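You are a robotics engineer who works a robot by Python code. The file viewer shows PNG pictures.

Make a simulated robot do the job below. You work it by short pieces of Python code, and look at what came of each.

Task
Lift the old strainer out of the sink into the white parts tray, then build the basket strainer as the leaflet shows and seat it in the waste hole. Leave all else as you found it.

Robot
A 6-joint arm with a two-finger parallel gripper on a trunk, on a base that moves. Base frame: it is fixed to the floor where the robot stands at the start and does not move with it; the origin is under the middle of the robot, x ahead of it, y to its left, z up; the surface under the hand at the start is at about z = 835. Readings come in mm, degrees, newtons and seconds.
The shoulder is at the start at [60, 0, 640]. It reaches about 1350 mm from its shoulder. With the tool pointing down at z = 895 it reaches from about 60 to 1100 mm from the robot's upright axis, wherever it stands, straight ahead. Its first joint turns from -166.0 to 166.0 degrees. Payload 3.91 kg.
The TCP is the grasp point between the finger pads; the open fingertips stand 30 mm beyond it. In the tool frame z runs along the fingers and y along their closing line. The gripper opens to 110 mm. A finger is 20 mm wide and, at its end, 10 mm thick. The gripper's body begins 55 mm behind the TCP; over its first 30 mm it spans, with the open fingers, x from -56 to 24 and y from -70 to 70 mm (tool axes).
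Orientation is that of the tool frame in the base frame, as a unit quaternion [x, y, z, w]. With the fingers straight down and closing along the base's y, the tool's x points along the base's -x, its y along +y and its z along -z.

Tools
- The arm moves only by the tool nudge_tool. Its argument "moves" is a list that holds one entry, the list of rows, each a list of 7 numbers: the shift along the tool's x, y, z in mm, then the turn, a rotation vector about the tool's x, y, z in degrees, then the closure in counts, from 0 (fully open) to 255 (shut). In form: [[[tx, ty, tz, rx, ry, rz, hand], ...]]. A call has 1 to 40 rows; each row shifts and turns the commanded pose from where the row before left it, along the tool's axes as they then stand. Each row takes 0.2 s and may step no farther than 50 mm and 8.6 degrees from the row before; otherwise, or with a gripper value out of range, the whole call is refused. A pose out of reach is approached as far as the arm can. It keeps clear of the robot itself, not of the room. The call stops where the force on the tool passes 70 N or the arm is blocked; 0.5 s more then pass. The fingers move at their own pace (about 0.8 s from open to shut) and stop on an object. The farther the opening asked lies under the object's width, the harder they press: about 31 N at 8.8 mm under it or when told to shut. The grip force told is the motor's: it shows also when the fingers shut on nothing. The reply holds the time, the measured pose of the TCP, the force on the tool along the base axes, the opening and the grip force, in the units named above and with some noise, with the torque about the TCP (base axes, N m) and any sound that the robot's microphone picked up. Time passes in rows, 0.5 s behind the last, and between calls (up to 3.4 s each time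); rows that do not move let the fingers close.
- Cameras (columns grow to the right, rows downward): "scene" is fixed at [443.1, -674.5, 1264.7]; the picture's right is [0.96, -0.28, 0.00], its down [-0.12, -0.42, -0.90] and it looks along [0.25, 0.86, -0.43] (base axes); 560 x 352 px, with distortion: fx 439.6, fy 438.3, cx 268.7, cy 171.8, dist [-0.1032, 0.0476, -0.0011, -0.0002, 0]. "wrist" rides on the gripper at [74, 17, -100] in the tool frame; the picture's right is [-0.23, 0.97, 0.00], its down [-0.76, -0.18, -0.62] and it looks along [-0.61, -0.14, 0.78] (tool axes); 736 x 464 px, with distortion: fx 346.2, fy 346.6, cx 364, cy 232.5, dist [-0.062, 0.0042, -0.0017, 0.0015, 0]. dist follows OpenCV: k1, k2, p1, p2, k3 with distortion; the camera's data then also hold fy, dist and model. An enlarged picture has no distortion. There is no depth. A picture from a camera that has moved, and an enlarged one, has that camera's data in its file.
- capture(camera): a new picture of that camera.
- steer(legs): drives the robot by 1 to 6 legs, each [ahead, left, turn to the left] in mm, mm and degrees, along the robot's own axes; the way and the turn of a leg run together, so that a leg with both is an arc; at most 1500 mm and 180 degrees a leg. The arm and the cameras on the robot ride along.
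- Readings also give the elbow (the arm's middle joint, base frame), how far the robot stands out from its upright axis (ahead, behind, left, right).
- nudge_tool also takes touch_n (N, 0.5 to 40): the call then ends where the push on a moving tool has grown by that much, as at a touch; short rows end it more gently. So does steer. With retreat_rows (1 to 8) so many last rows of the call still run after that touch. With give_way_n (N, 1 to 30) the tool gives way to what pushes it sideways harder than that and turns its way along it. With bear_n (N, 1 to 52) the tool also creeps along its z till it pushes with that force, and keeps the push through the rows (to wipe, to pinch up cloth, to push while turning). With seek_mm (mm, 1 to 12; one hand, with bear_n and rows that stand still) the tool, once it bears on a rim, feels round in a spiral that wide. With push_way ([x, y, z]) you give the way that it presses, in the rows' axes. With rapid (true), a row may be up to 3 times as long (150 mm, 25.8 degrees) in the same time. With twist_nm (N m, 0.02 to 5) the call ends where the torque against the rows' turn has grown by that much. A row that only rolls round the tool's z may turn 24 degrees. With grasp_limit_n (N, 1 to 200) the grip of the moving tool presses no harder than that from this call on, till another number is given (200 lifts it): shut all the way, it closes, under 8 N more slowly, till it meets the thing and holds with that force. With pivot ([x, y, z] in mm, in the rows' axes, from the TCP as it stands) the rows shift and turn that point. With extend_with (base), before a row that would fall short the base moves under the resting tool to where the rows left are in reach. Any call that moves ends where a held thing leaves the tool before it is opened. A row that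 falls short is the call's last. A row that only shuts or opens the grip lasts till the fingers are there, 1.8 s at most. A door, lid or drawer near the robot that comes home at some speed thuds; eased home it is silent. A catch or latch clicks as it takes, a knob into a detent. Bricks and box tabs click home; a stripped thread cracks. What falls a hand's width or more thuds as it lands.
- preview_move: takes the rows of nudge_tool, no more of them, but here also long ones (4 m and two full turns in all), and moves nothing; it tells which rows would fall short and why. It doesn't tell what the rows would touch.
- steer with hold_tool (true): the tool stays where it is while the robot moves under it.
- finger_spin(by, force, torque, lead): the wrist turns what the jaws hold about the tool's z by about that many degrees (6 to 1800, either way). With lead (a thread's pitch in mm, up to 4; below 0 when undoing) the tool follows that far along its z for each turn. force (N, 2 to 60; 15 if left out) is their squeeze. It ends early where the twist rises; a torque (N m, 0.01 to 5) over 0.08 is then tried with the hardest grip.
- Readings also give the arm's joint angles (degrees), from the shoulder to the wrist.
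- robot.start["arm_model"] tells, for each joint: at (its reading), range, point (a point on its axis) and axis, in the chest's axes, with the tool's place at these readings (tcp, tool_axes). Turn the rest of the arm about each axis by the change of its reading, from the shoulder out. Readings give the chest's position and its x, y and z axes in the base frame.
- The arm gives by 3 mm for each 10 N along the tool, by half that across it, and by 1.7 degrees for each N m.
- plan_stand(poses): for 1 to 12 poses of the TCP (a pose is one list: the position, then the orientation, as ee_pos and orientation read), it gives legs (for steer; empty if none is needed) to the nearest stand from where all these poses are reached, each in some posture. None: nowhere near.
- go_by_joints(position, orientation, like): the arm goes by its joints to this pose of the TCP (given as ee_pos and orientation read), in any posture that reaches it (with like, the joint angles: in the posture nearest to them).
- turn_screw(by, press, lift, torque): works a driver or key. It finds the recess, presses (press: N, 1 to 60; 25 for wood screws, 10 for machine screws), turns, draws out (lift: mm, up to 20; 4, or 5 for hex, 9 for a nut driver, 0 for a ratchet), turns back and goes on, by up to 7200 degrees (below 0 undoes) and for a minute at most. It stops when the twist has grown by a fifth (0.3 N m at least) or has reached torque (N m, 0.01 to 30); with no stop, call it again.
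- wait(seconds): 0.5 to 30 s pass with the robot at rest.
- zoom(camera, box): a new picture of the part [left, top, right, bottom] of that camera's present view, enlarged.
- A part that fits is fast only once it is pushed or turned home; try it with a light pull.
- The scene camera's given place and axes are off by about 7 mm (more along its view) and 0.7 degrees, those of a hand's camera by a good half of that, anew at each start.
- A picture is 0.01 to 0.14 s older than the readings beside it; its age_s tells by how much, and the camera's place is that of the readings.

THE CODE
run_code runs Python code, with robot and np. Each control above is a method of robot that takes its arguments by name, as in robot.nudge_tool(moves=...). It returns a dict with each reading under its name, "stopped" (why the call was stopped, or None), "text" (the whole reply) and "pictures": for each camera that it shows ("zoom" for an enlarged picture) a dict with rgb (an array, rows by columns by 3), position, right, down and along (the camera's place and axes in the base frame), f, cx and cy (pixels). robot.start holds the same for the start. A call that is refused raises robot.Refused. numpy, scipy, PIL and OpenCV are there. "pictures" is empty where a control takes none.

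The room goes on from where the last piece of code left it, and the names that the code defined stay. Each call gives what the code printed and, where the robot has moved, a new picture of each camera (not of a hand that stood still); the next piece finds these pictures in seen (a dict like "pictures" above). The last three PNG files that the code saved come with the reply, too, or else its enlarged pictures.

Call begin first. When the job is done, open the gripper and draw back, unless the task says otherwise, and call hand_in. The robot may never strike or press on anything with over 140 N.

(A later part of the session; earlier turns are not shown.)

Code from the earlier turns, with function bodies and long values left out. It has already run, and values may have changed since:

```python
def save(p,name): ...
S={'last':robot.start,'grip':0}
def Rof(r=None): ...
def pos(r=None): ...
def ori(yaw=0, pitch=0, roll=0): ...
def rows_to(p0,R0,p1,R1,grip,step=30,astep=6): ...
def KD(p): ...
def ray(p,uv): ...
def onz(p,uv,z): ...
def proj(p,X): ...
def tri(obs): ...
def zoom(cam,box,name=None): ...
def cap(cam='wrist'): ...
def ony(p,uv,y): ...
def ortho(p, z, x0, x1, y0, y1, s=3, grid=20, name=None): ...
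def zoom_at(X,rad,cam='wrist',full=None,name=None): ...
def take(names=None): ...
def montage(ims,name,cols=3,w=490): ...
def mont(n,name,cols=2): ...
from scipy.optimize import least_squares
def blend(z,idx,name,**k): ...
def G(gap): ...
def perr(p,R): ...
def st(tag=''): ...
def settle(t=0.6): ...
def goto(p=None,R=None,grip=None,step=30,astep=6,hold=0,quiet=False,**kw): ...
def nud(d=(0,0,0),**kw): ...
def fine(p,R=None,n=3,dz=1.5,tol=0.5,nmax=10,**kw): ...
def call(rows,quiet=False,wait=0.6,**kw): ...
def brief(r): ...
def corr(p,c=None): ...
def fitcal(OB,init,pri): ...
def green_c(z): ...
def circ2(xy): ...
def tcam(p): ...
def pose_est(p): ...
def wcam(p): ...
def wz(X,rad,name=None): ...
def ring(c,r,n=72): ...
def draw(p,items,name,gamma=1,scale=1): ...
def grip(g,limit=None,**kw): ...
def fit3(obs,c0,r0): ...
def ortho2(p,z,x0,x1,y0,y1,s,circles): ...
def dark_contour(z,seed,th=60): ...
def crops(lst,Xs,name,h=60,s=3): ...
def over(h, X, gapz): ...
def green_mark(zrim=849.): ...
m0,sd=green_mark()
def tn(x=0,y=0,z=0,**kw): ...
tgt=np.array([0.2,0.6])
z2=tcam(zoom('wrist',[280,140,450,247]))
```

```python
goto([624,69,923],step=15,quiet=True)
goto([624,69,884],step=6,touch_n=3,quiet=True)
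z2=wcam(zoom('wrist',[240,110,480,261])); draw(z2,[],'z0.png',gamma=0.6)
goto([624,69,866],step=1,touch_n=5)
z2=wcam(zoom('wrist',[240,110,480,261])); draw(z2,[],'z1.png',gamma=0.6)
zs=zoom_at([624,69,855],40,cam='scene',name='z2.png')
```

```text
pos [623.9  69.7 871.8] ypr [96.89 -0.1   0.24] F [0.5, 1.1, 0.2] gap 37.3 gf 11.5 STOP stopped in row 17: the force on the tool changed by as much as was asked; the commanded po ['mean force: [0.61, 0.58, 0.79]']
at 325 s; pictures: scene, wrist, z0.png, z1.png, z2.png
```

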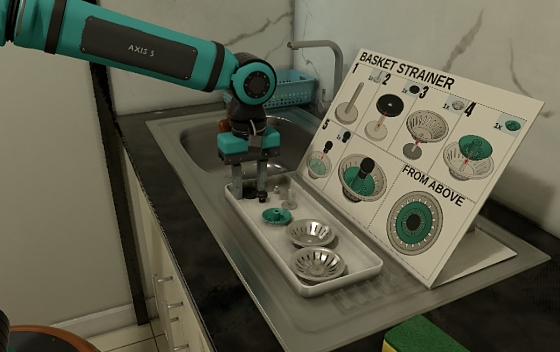

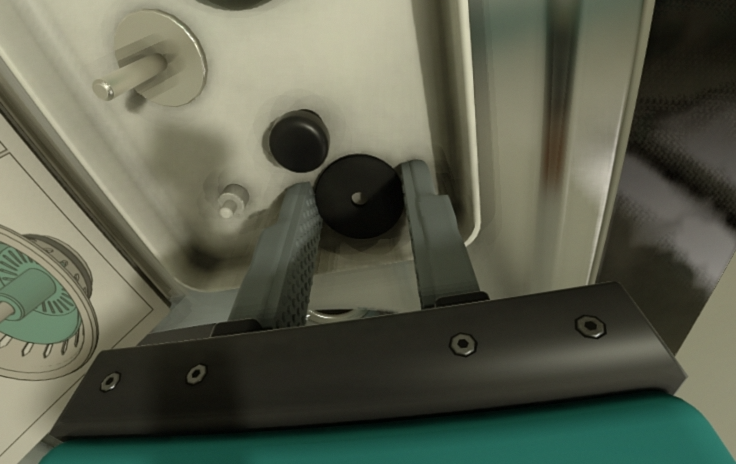

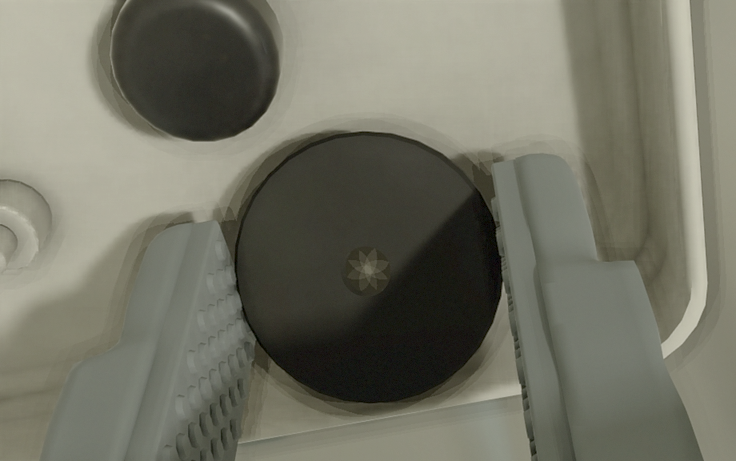

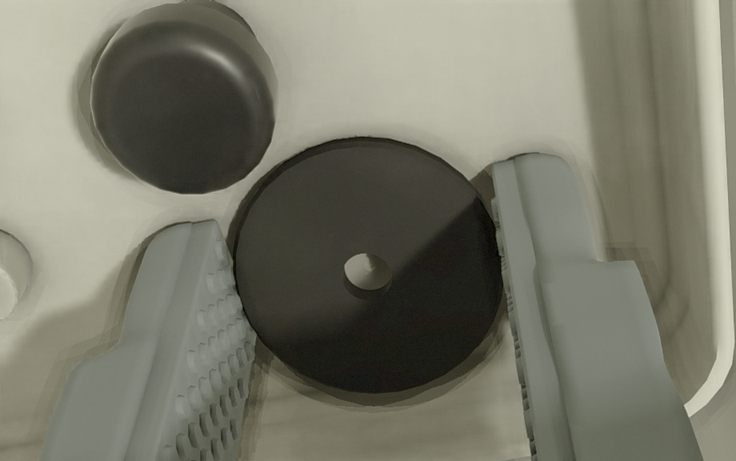

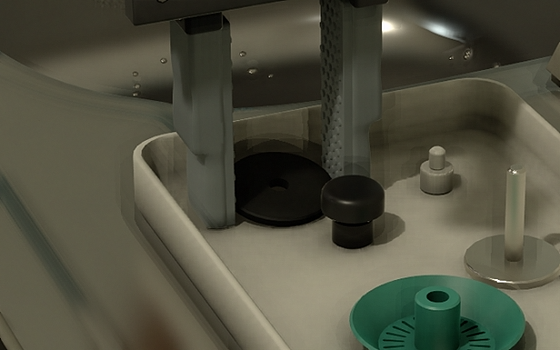

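```python
goto([624,69.5,866],step=0.7,touch_n=10)
z2=wcam(zoom('wrist',[280,140,450,247])); draw(z2,[],'z1.png',gamma=0.5,scale=2)
zs=zoom_at([624,69,850],35,cam='scene',name='z2.png')
```

```text
pos [623.9  69.9 871.7] ypr [96.81  0.22  0.42] F [0.2, -1.1, 1.4] gap 37.3 gf 11.1 STOP stopped in row 9: the force on the tool changed by as much as was asked; the commanded pos ['mean force: [0.32, -0.75, 1.48]']
at 328 s; pictures: scene, wrist, z1.png, z2.png
```

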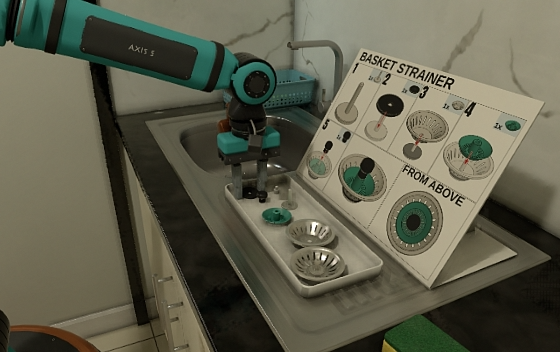

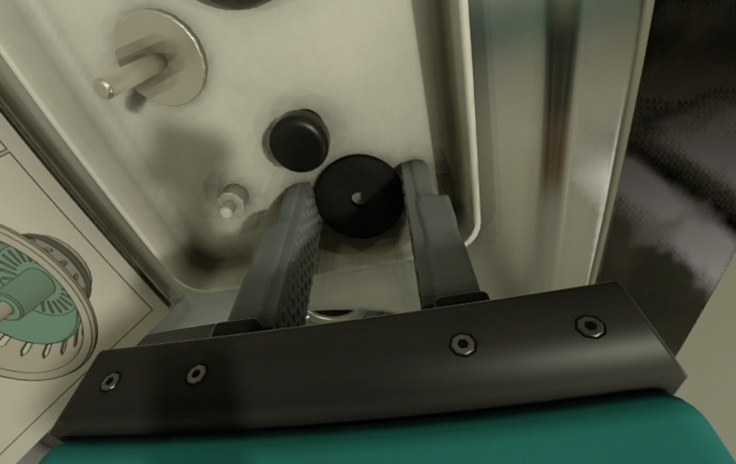

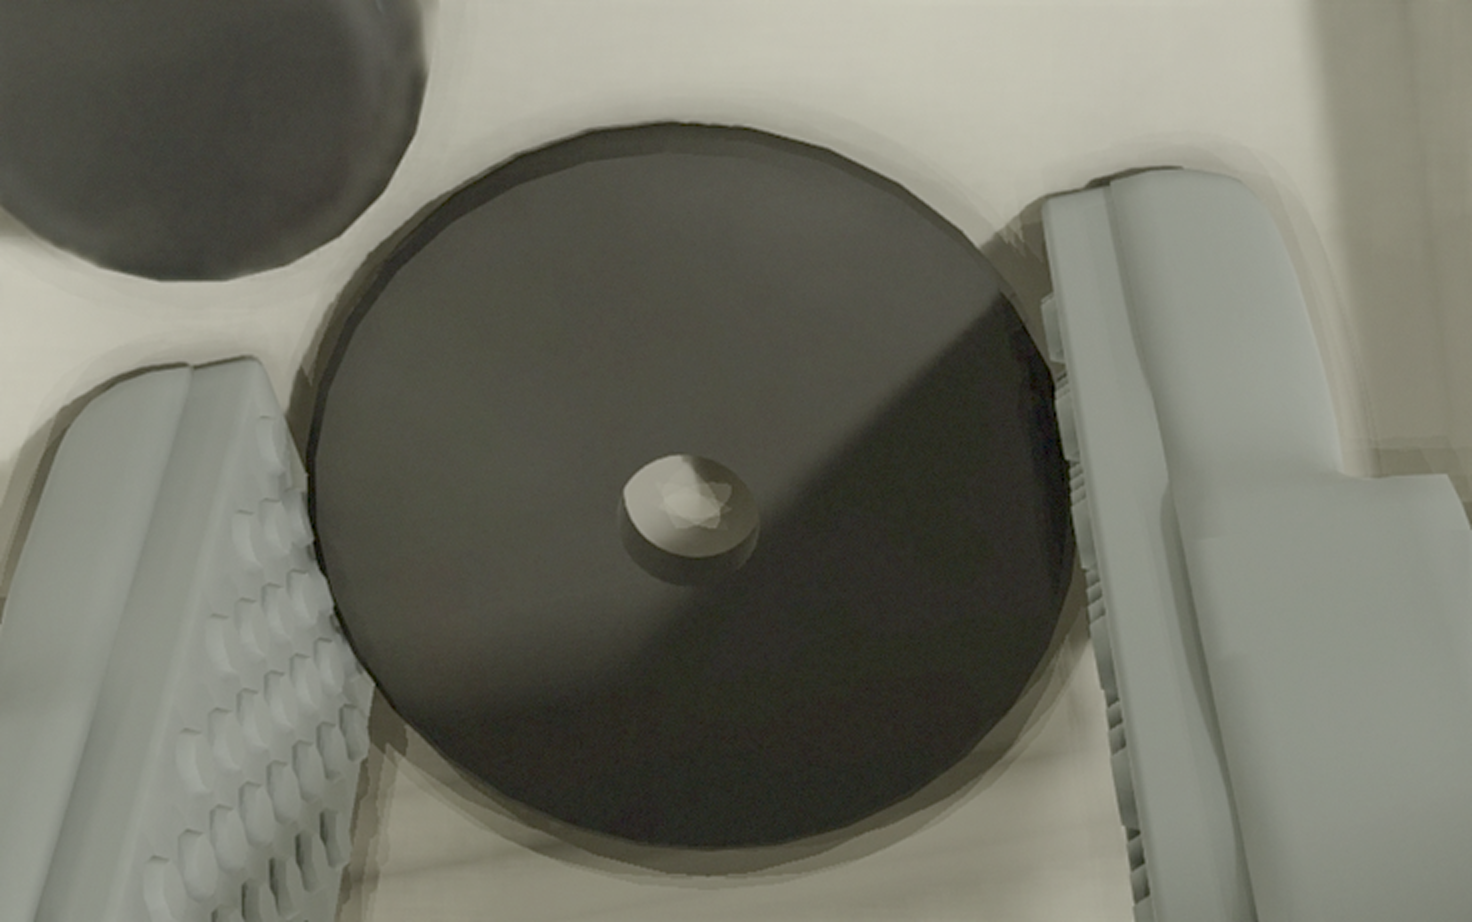

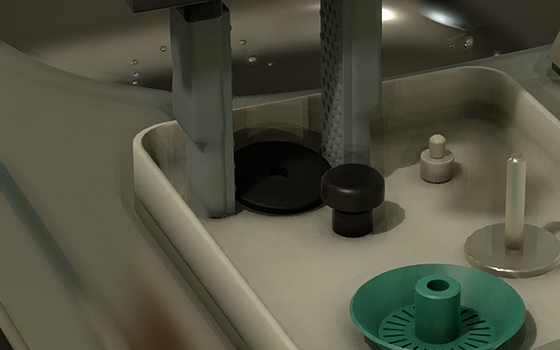

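```python
grip(G(42.5))
z2=wcam(zoom('wrist',[280,140,450,247])); draw(z2,[],'z0.png',gamma=0.5)
grip(255,30)
zA=wcam(zoom('wrist',[280,140,450,247])); draw(zA,[],'z1.png',gamma=0.5); print(zA['t'])
nud((0,0,30),step=4)
HS=tcam(zoom('wrist',[280,135,450,242])); draw(HS,[],'z2.png',gamma=0.5,scale=2)
```

```text
pos [623.6  69.2 871.9] ypr [96.97 -0.09  0.08] F [0.3, 1.2, -0.3] gap 42.2 gf 0.1  ['mean force: [0.14, 0.05, 0.99]', 'mean force: [0.13, 0.33, 0.64]']
pos [623.5  69.5 872. ] ypr [96.97 -0.01  0.16] F [0.6, -0.7, 1.6] gap 36.7 gf 31.3  ['mean force: [0.09, -0.08, 0.34]', 'mean force: [0.2, -0.45, 0.75]']
[623.76  69.35 871.47]
pos [624.2  69.2 899.5] ypr [96.97 -0.01  0.16] F [0.0, 0.1, -0.4] gap 36.7 gf 31.1  ['mean force: [0.0, -0.24, -0.07]']
at 334 s; pictures: scene, wrist, z0.png, z1.png, z2.png
```

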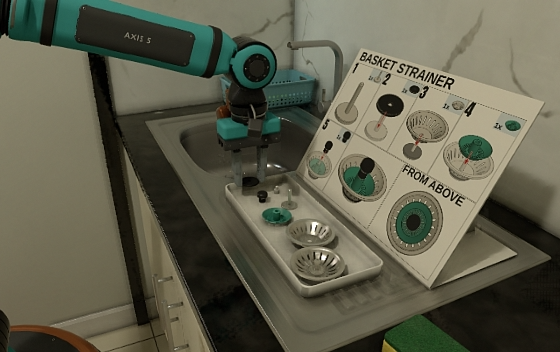

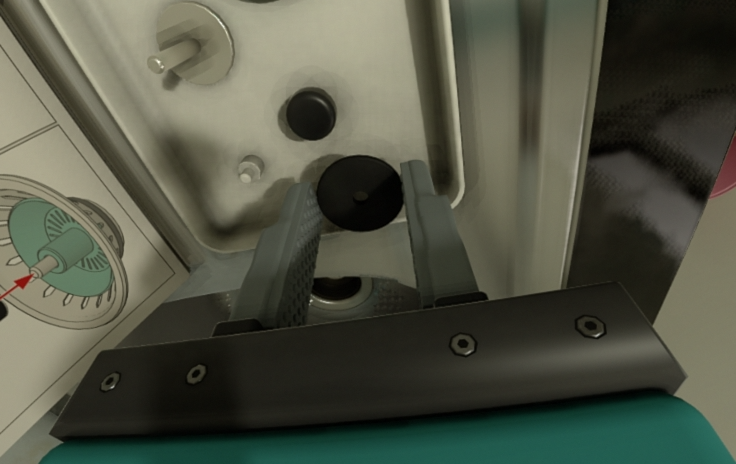

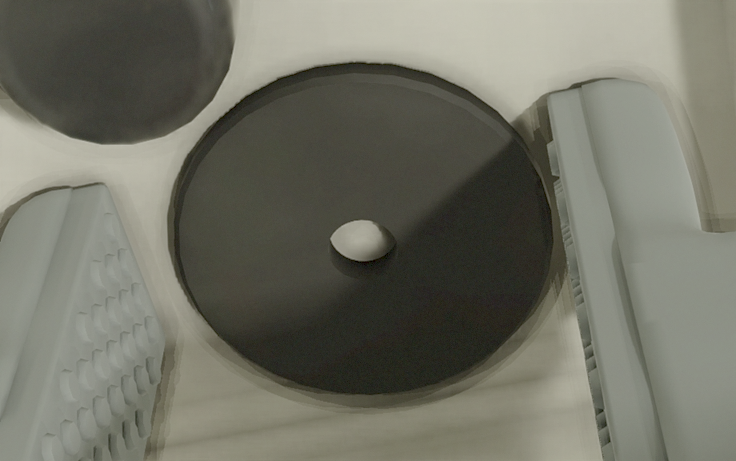

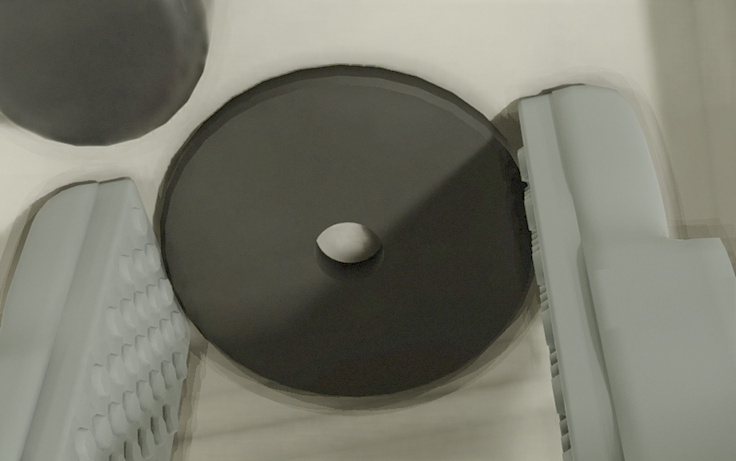

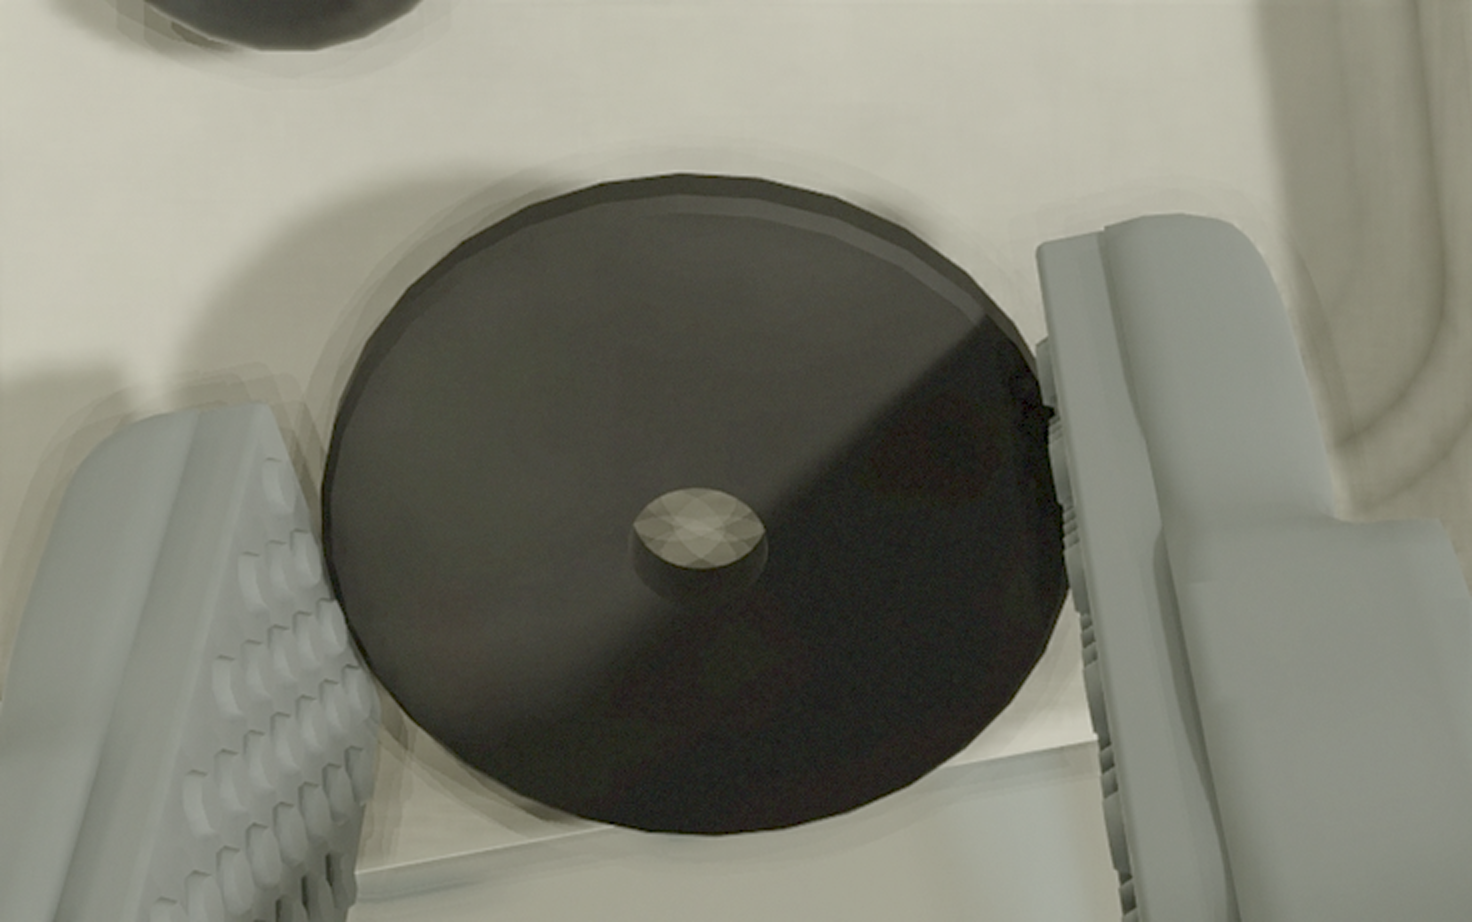

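```python
pts=np.array([(321,510),(338,420),(380,335),(450,255),(540,203),(680,174),(800,187),(900,230),(990,310),(1040,650),(980,735),(880,800),(720,835),(560,808),(440,740),(375,665)])/2
def fit_disc(q,pts,ztop,zbot,R=None):
    def res(x):
        dz=x[2] if R else 0; r=R or x[2]
        a=np.linalg.norm(onz(q,pts,ztop+dz)[:,:2]-x[:2],axis=1); b=np.linalg.norm(onz(q,pts,zbot+dz)[:,:2]-x[:2],axis=1)
        return np.minimum(a,b)-r
    s=least_squares(res,[0,0,0 if R else 19]); return s.x,s.fun.std()
print(fit_disc(HS,pts,27,29.5),fit_disc(HS,pts,27,29.5,R=19))
hs_top=onz(HS,(698/2,547/2),26.5); hs_bot=onz(HS,(699/2,511/2),30); print(hs_top,hs_bot)
goto([640,60,925],quiet=True)
PV=[]
for p_ in [(687.5,12,950),(687.5,75,935),(687.5,20,935),(660,60,915),(687.5,35,915)]:
    goto(p_,step=15,quiet=True)
    PV.append(wz([687.5,8,876.8],12))
back=crops(PV,[[687.5,8,876.8]]*5,'z0.png',h=72,s=2)
```

```text
(array([-1.68, -0.06, 18.83]), np.float64(0.17596860597033684)) (array([-2.35, -0.23,  1.08]), np.float64(0.1775355964390063))
[-1.63 -0.12 26.5 ] [-1.71 -0.14 30.  ]
Traceback (most recent call last):
  File "code59", line 14, in <module>
    PV.append(wz([687.5,8,876.8],12))
              ~~^^^^^^^^^^^^^^^^^^^^
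  File "code25", line 20, in wz
    return wcam(zoom_at(X,rad,full=wcam(cap()),name=name))
  File "code25", line 15, in wcam
    t,R=pose_est(p); q=tcam(p); q['position']=t+R.apply(q['position'])
        ~~~~~~~~^^^
  File "code25", line 11, in pose_est
    M=np.stack([p[k] for k in('right','down','along')],1); R2=Rot.from_matrix(M@Ms.T)
                ~^^^
TypeError: 'NoneType' object is not subscriptable
at 339 s; pictures: scene, wrist, 552_zoom.png
```

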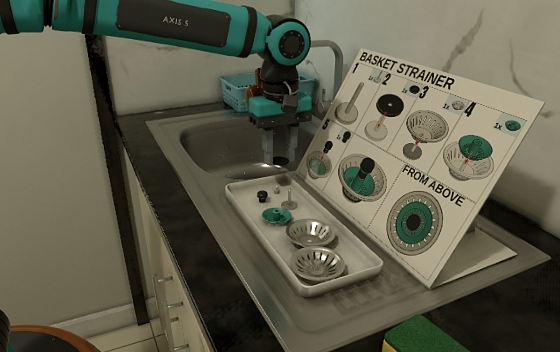

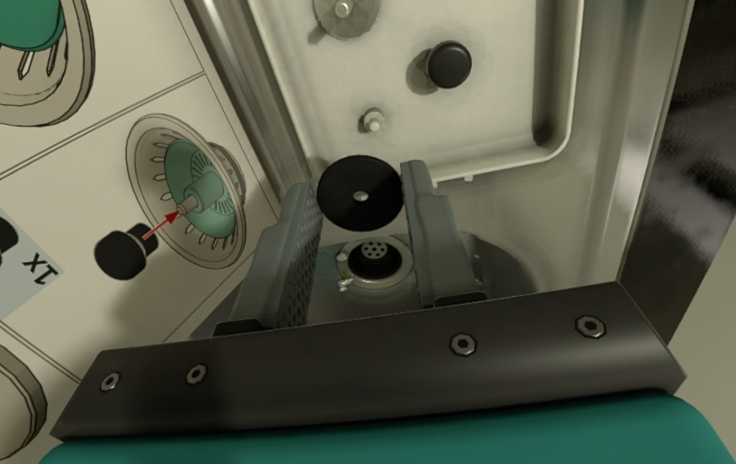

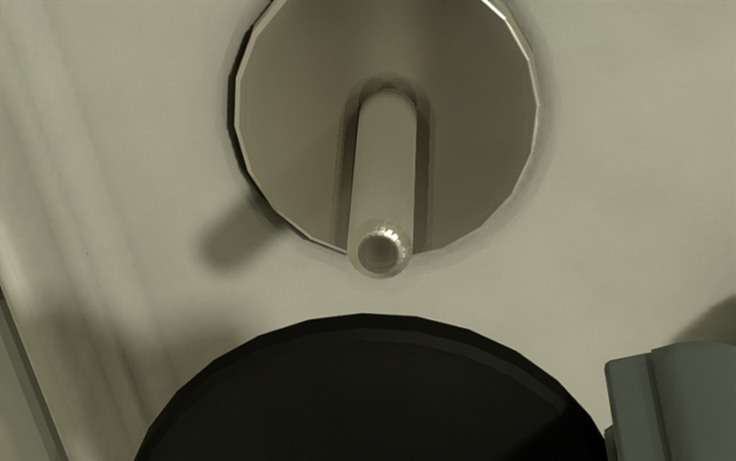

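```python
for p_ in [(687.5,60,935),(687.5,35,915),(687.5,-35,925),(687.5,-50,925)]:
    goto(p_,step=15,quiet=True)
    PV.append(wz([687.5,8,876.8],12))
back=crops(PV,[[687.5,8,876.8]]*5,'z0.png',h=72,s=2)
```

```text
at 346 s; pictures: scene, wrist, z0.png
```

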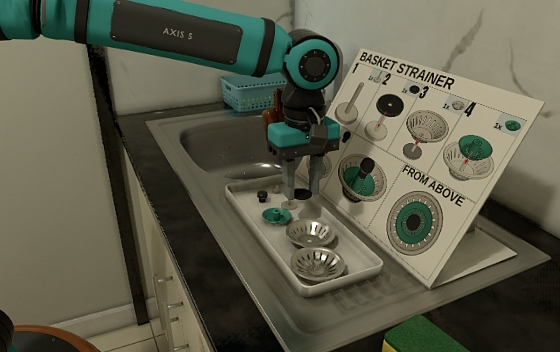

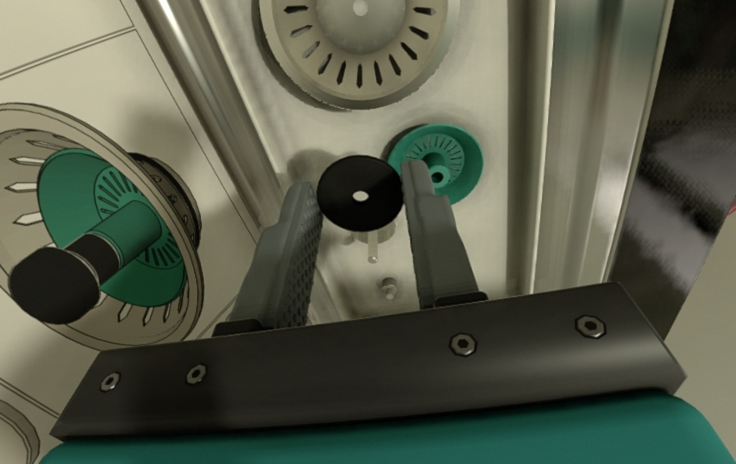

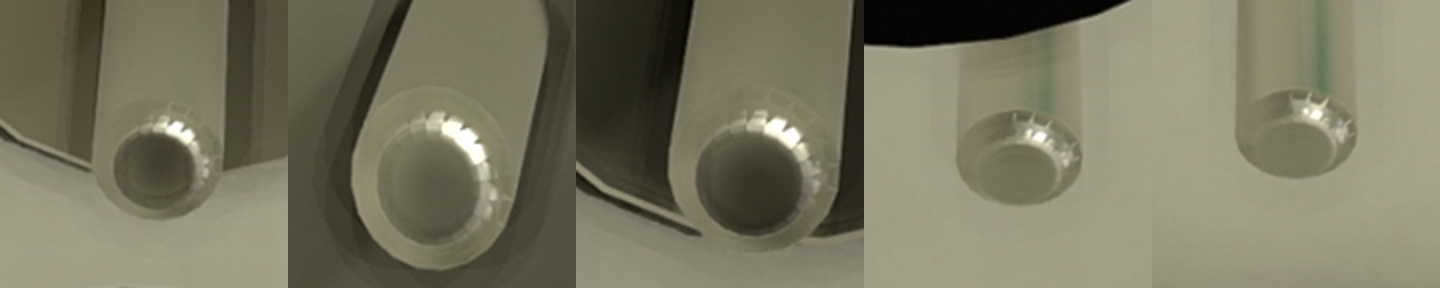

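```python
pk=[(157,168),(432,185),(751,180),(1018,175),(1295,148)]
PIN,e=tri([(z,back(i,*pk[i])) for i,z in enumerate(PV)]); print(PIN,e)
print(np.array([onz(z,back(i,*pk[i]),PIN[2]) for i,z in enumerate(PV)]))
T=over(hs_bot,PIN,2.5); goto(T+[0,0,10],step=10,quiet=True); goto(T,step=2,touch_n=2)
z2=wcam(zoom('wrist',[298,158,420,235])); print(z2['t']+z2['R'].apply(hs_bot)-PIN)
m1=green_mark()[0]; print(m1,m1-m0)
draw(z2,[ring(PIN,1.7,16),ring(PIN-[0,0,1.5],3,24)],'z0.png',gamma=0.6,scale=2)
zs=zoom_at([688,8,870],25,cam='scene',name='z1.png')
```

```text
[687.3    9.39 876.33] [0.1453848518552389, 0.4557680900912069, 0.6626689469638233, 0.6455848661754153, 0.6910107438955285]
[[687.17   9.32 876.33]
 [687.75   9.3  876.33]
 [686.64   9.46 876.33]
 [687.27  10.23 876.33]
 [687.67   8.61 876.33]]
pos [688.5   8.2 909.1] ypr [96.97 -0.01  0.16] F [-0.6, 0.1, 0.2] gap 36.7 gf 30.8  ['mean force: [0.0, -0.53, -0.43]']
[0.2  0.35 2.61]
[36.68 42.79 52.28] [1.34 1.07 4.98]
at 351 s; pictures: scene, wrist, z0.png, z1.png
```

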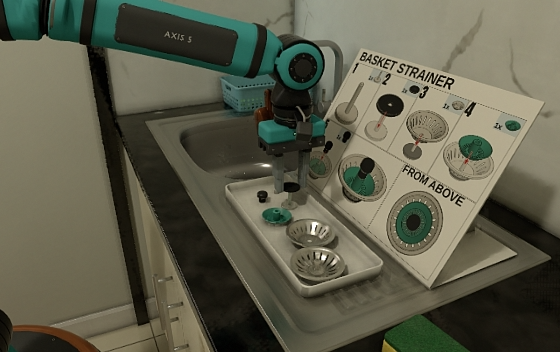

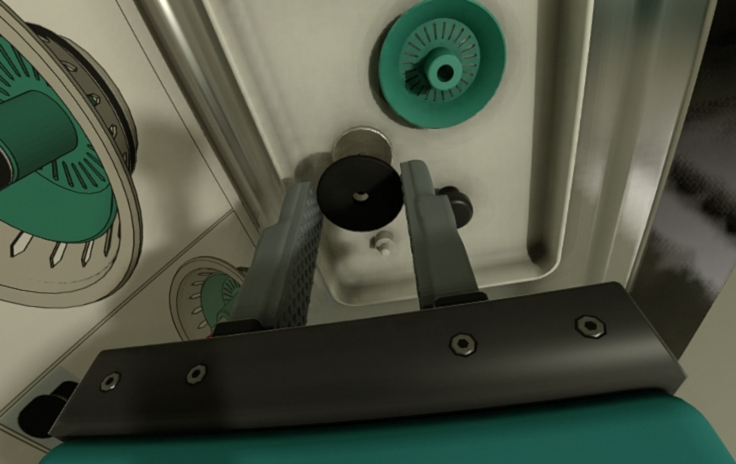

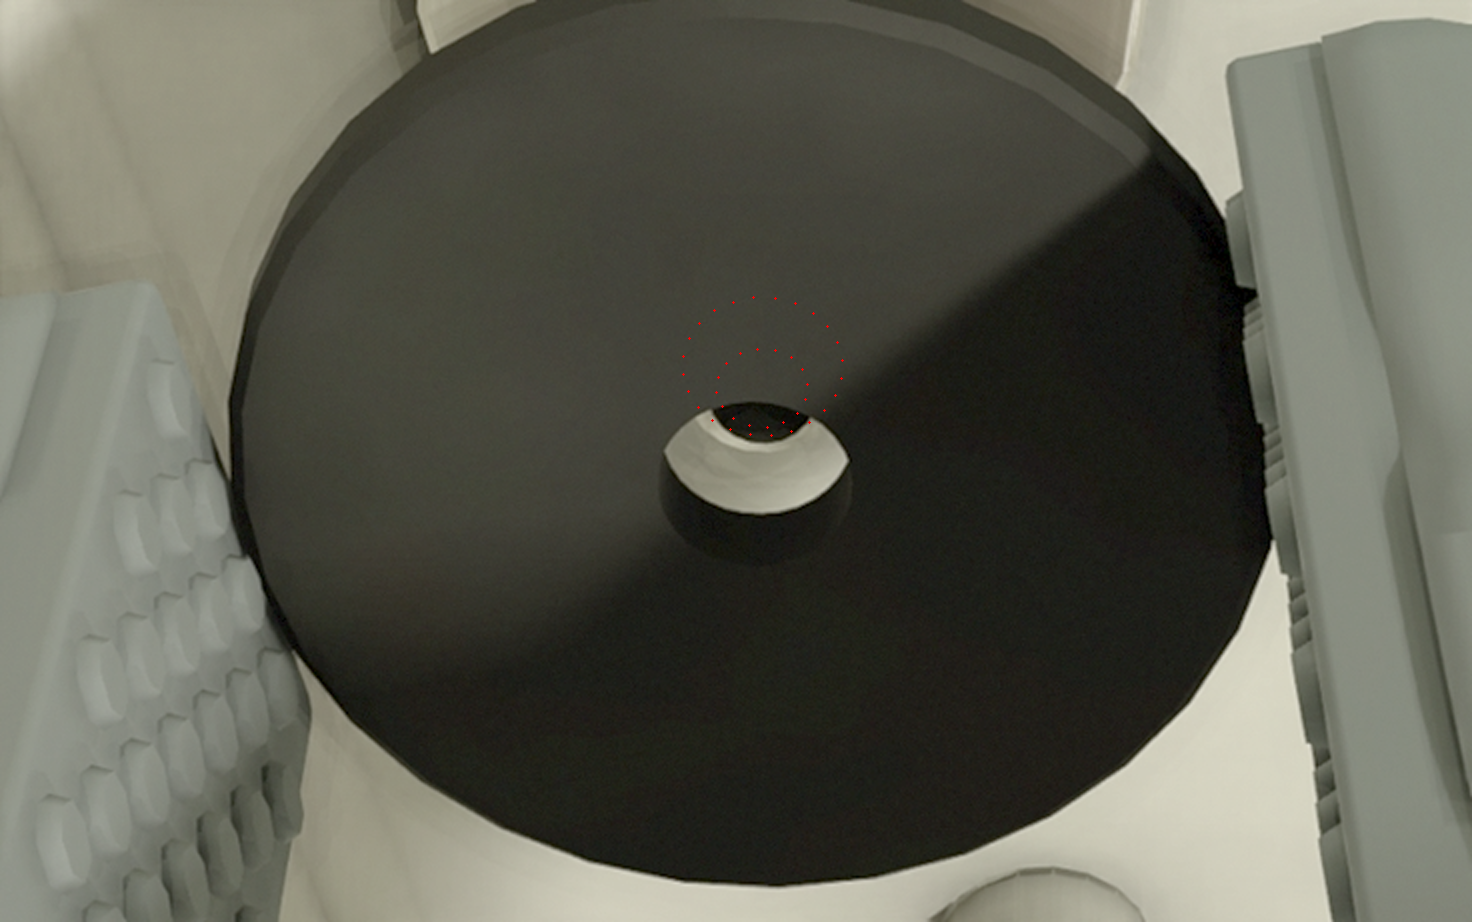

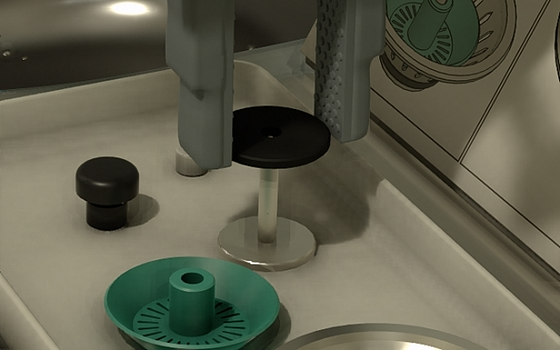

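```python
call([[0,0,0.8,0,0,0,255]]*13,touch_n=2.5)
print(green_mark()[0]-m1)
z2=wcam(zoom('wrist',[298,158,420,235])); draw(z2,[],'z0.png',gamma=0.6,scale=2)
zs=zoom_at([688,8,870],25,cam='scene',name='z1.png')
```

```text
pos [688.1   7.3 898.7] ypr [96.97 -0.01  0.16] F [-0.5, 0.3, -0.4] gap 36.7 gf 30.5  ['mean force: [-0.13, 0.12, 0.11]']
[-0.08  0.54 -9.69]
at 354 s; pictures: scene, wrist, z0.png, z1.png
```

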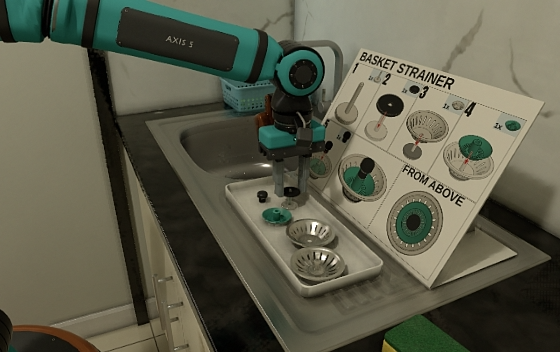

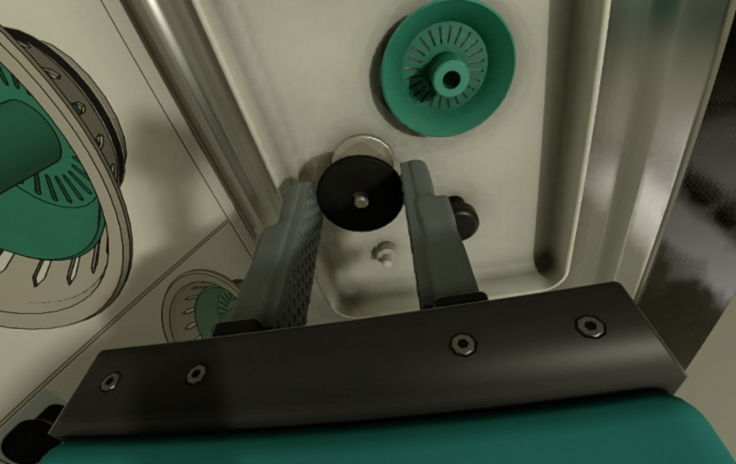

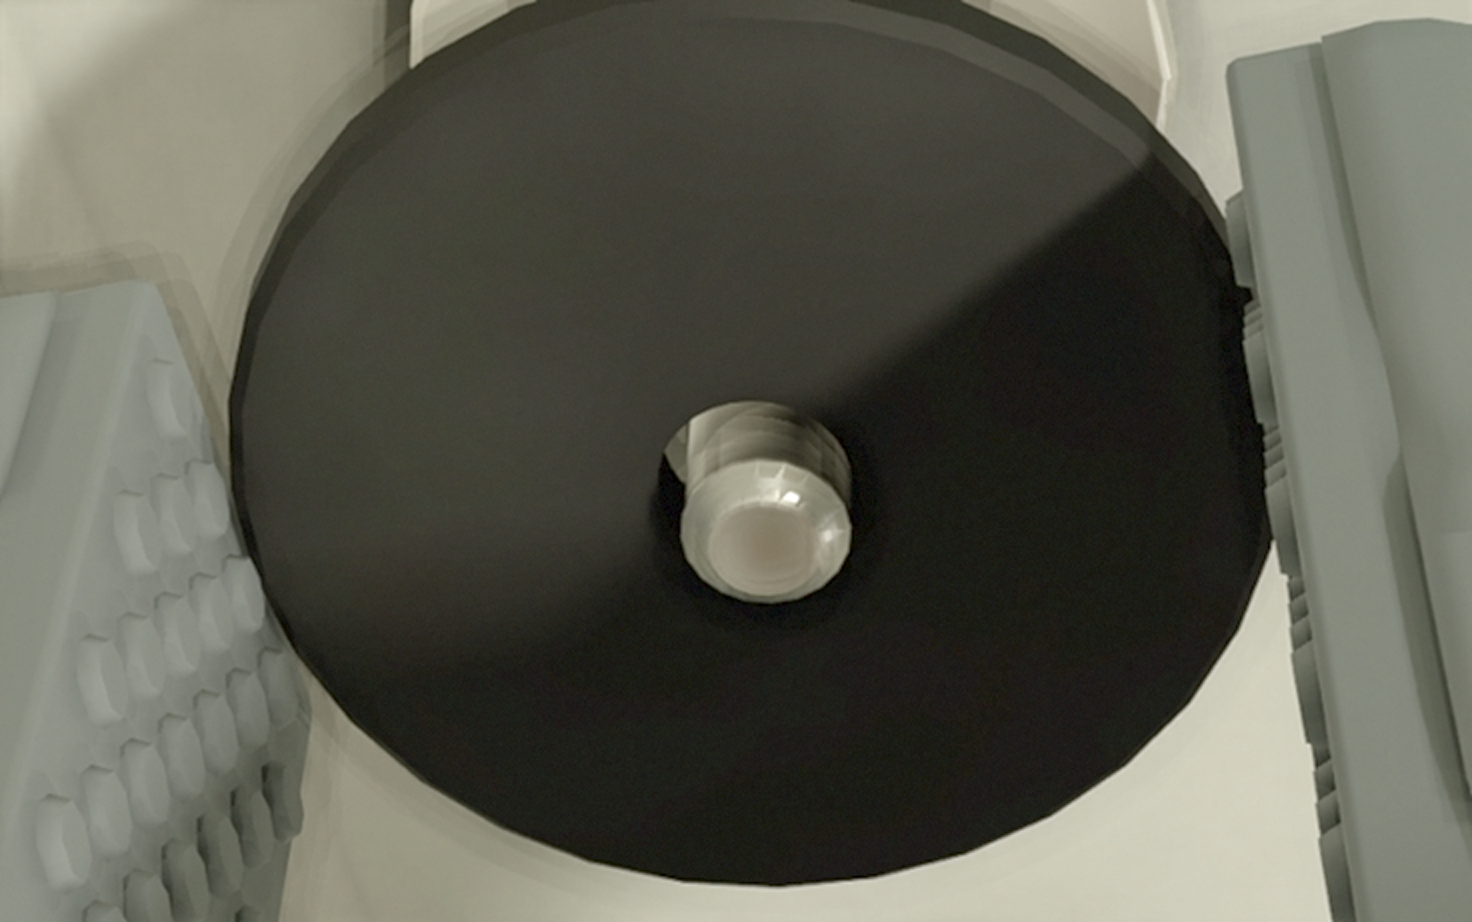

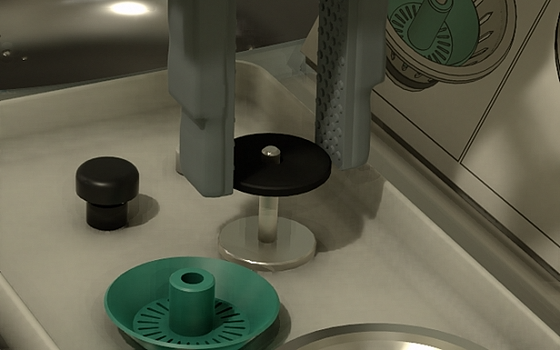

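```python
nud((-0.8,0,-20),step=1.5,touch_n=3)
nud((0,0,-9),step=0.8,touch_n=3)
zs=zoom_at([688,8,860],28,cam='scene',name='z1.png')
z2=wcam(zoom('wrist',[240,110,480,261])); draw(z2,[],'z0.png',gamma=0.6)
```

```text
pos [685.9   8.  878.1] ypr [96.97 -0.01  0.16] F [-0.4, -0.6, 0.5] gap 36.7 gf 30.7  ['mean force: [0.05, 0.16, -0.01]']
pos [685.4   7.9 872.7] ypr [96.97 -0.01  0.16] F [0.7, -0.3, 0.0] gap 36.7 gf 31.0 STOP stopped in row 12: the force on the tool changed by as much as was asked; the commanded po ['mean force: [0.51, -0.46, 0.45]']
at 361 s; pictures: scene, wrist, z1.png, z0.png
```

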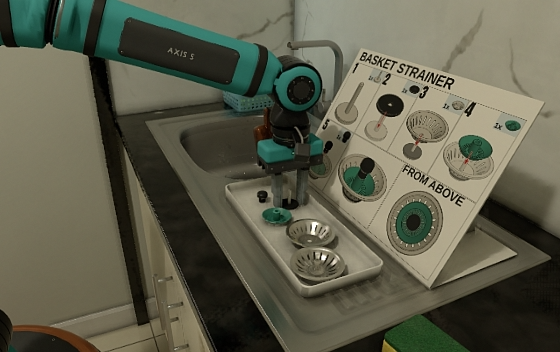

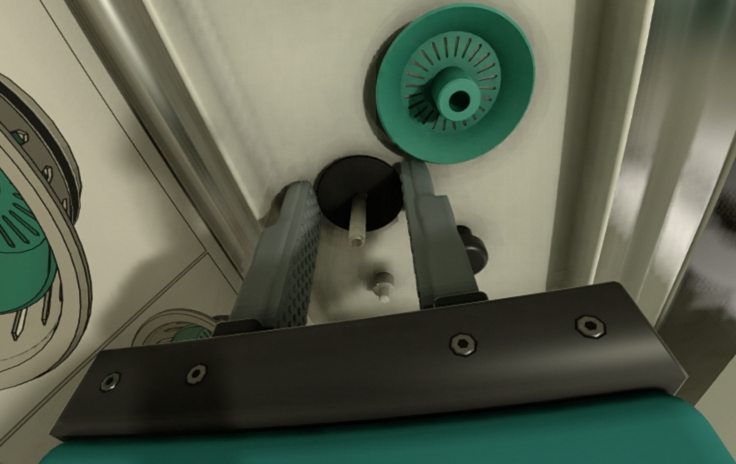

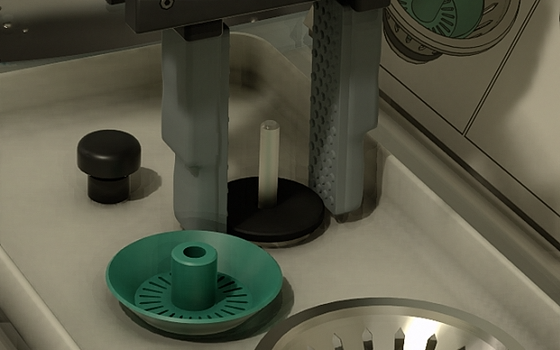

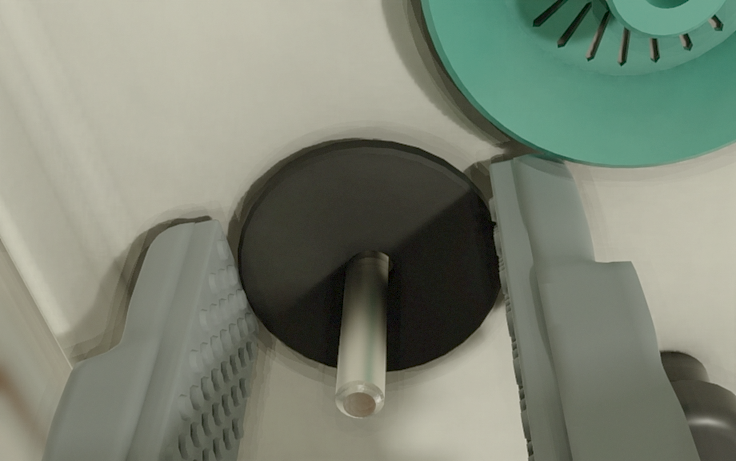

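```python
nud((0,0,-3),step=0.5,touch_n=6)
grip(G(42))
nud((0,0,48),step=5)
zs=zoom_at([688,8,860],28,cam='scene',name='z1.png')
PV=[wz([687,9,876.5],12)]
goto([687,55,935],quiet=True); PV.append(wz([687,9,876.5],12))
goto([687,-45,925],grip=G(90),quiet=True); PV.append(wz([687,9,876.5],12))
back=crops(PV,[[687,9,876.5]]*3,'z0.png',h=72,s=3)
goto([682,-112,945],quiet=True)
ZB=wz([682,-112,855],52,'z2.png')
```

```text
pos [685.6   7.6 872.6] ypr [96.97 -0.17  0.15] F [1.3, 2.5, 5.7] gap 36.7 gf 30.7  ['mean force: [1.19, 2.16, 5.51]']
pos [684.5   6.3 873.3] ypr [96.97 -0.18  0.31] F [0.8, -0.4, 0.0] gap 41.7 gf 0.1  ['mean force: [0.12, -0.22, -0.14]', 'mean force: [0.38, -0.02, -0.23]']
pos [684.9   6.2 917. ] ypr [96.97 -0.18  0.31] F [1.0, 0.3, 1.0] gap 41.7 gf 0.1  ['mean force: [0.07, 0.07, -0.12]']
at 373 s; pictures: scene, wrist, z1.png, z0.png, z2.png
```

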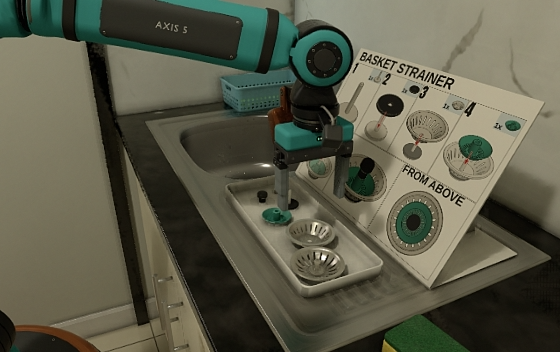

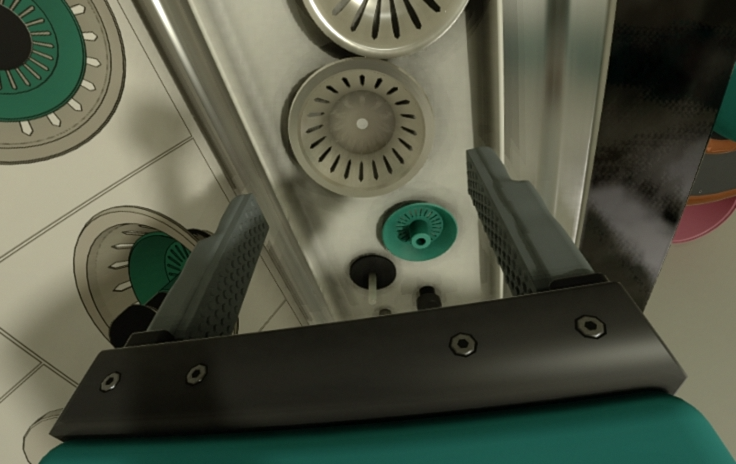

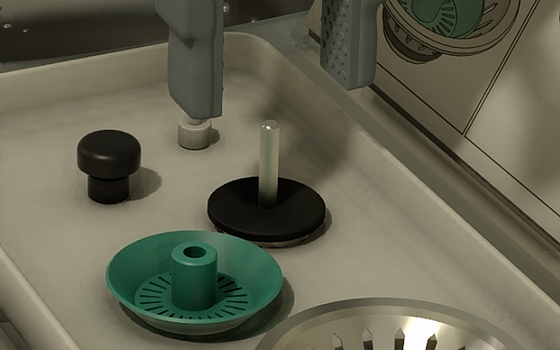

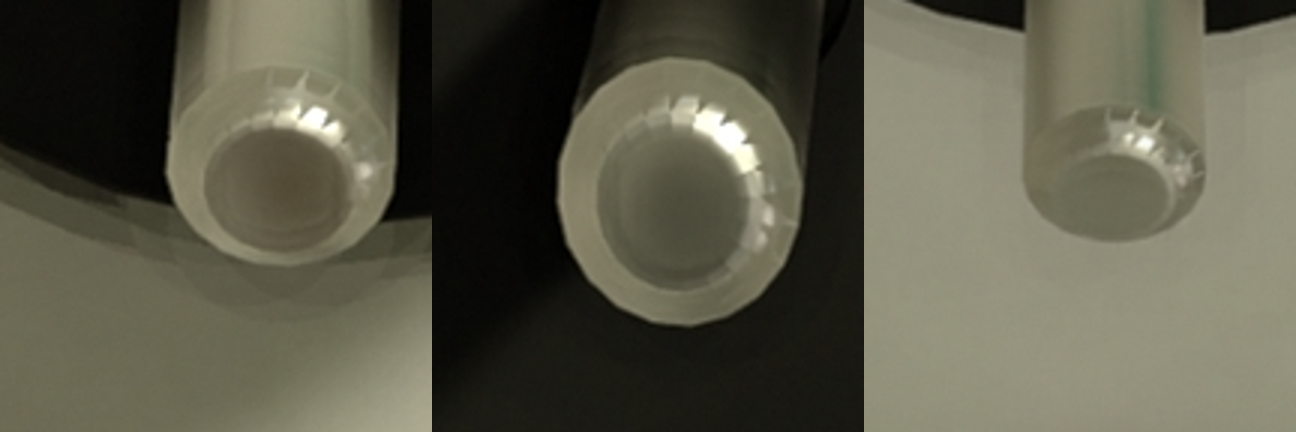

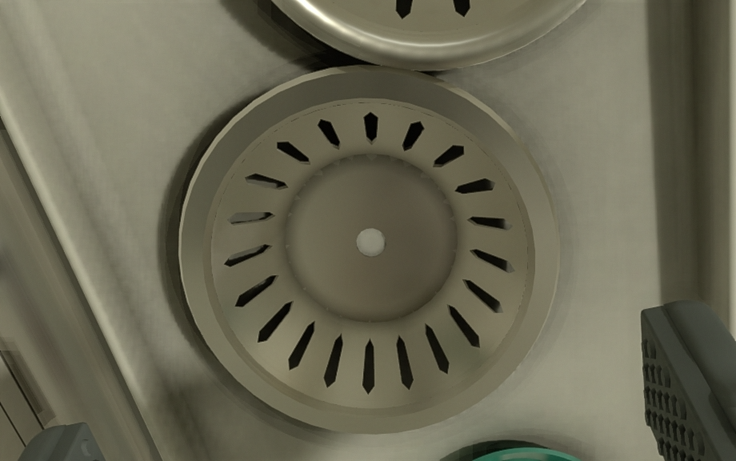

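```python
pk=[(280,188),(679,205),(1113,201)]
PIN,e=tri([(z,back(i,*pk[i])) for i,z in enumerate(PV)]); print(PIN,e)
h=onz(ZB,(370.5,242.5),842); print('hole',h)
pts=np.array([(179,255),(200,165),(260,97),(365,65),(480,104),(540,175),(560,255),(535,345),(460,412),(368,433),(270,410),(203,340)])
for zz in (857,859,861): print(zz,circ2(onz(ZB,pts,zz)[:,:2]))
BC=h[:2].copy()
goto([BC[0],BC[1],900],step=10,quiet=True,touch_n=3)
goto([BC[0],BC[1],884],step=2,touch_n=2.5)
z=wcam(zoom('wrist',[200,80,520,282])); draw(z,[ring([*BC,859.5],41)],'z0.png',scale=2)
zs=zoom_at([*BC,855],62,cam='scene',name='z1.png')
```

```text
[685.91   8.87 875.78] [0.5485018204091483, 0.4169370217495159, 0.15719855667223648]
hole [ 681.76 -114.18  842.  ]
857 (array([ 682.19, -112.7 ]), np.float64(41.473314747305885), np.float64(0.32201897687575487))
859 (array([ 682.07, -113.53]), np.float64(41.03135436896639), np.float64(0.318587381650712))
861 (array([ 681.95, -114.36]), np.float64(40.58939399061987), np.float64(0.31515578642564424))
pos [ 681.8 -113.7  883.7] ypr [96.81  0.25 -0.07] F [0.4, 0.1, 0.2] gap 89.6 gf 0.1  ['mean force: [0.23, 0.22, -0.26]']
at 379 s; pictures: scene, wrist, z0.png, z1.png
```

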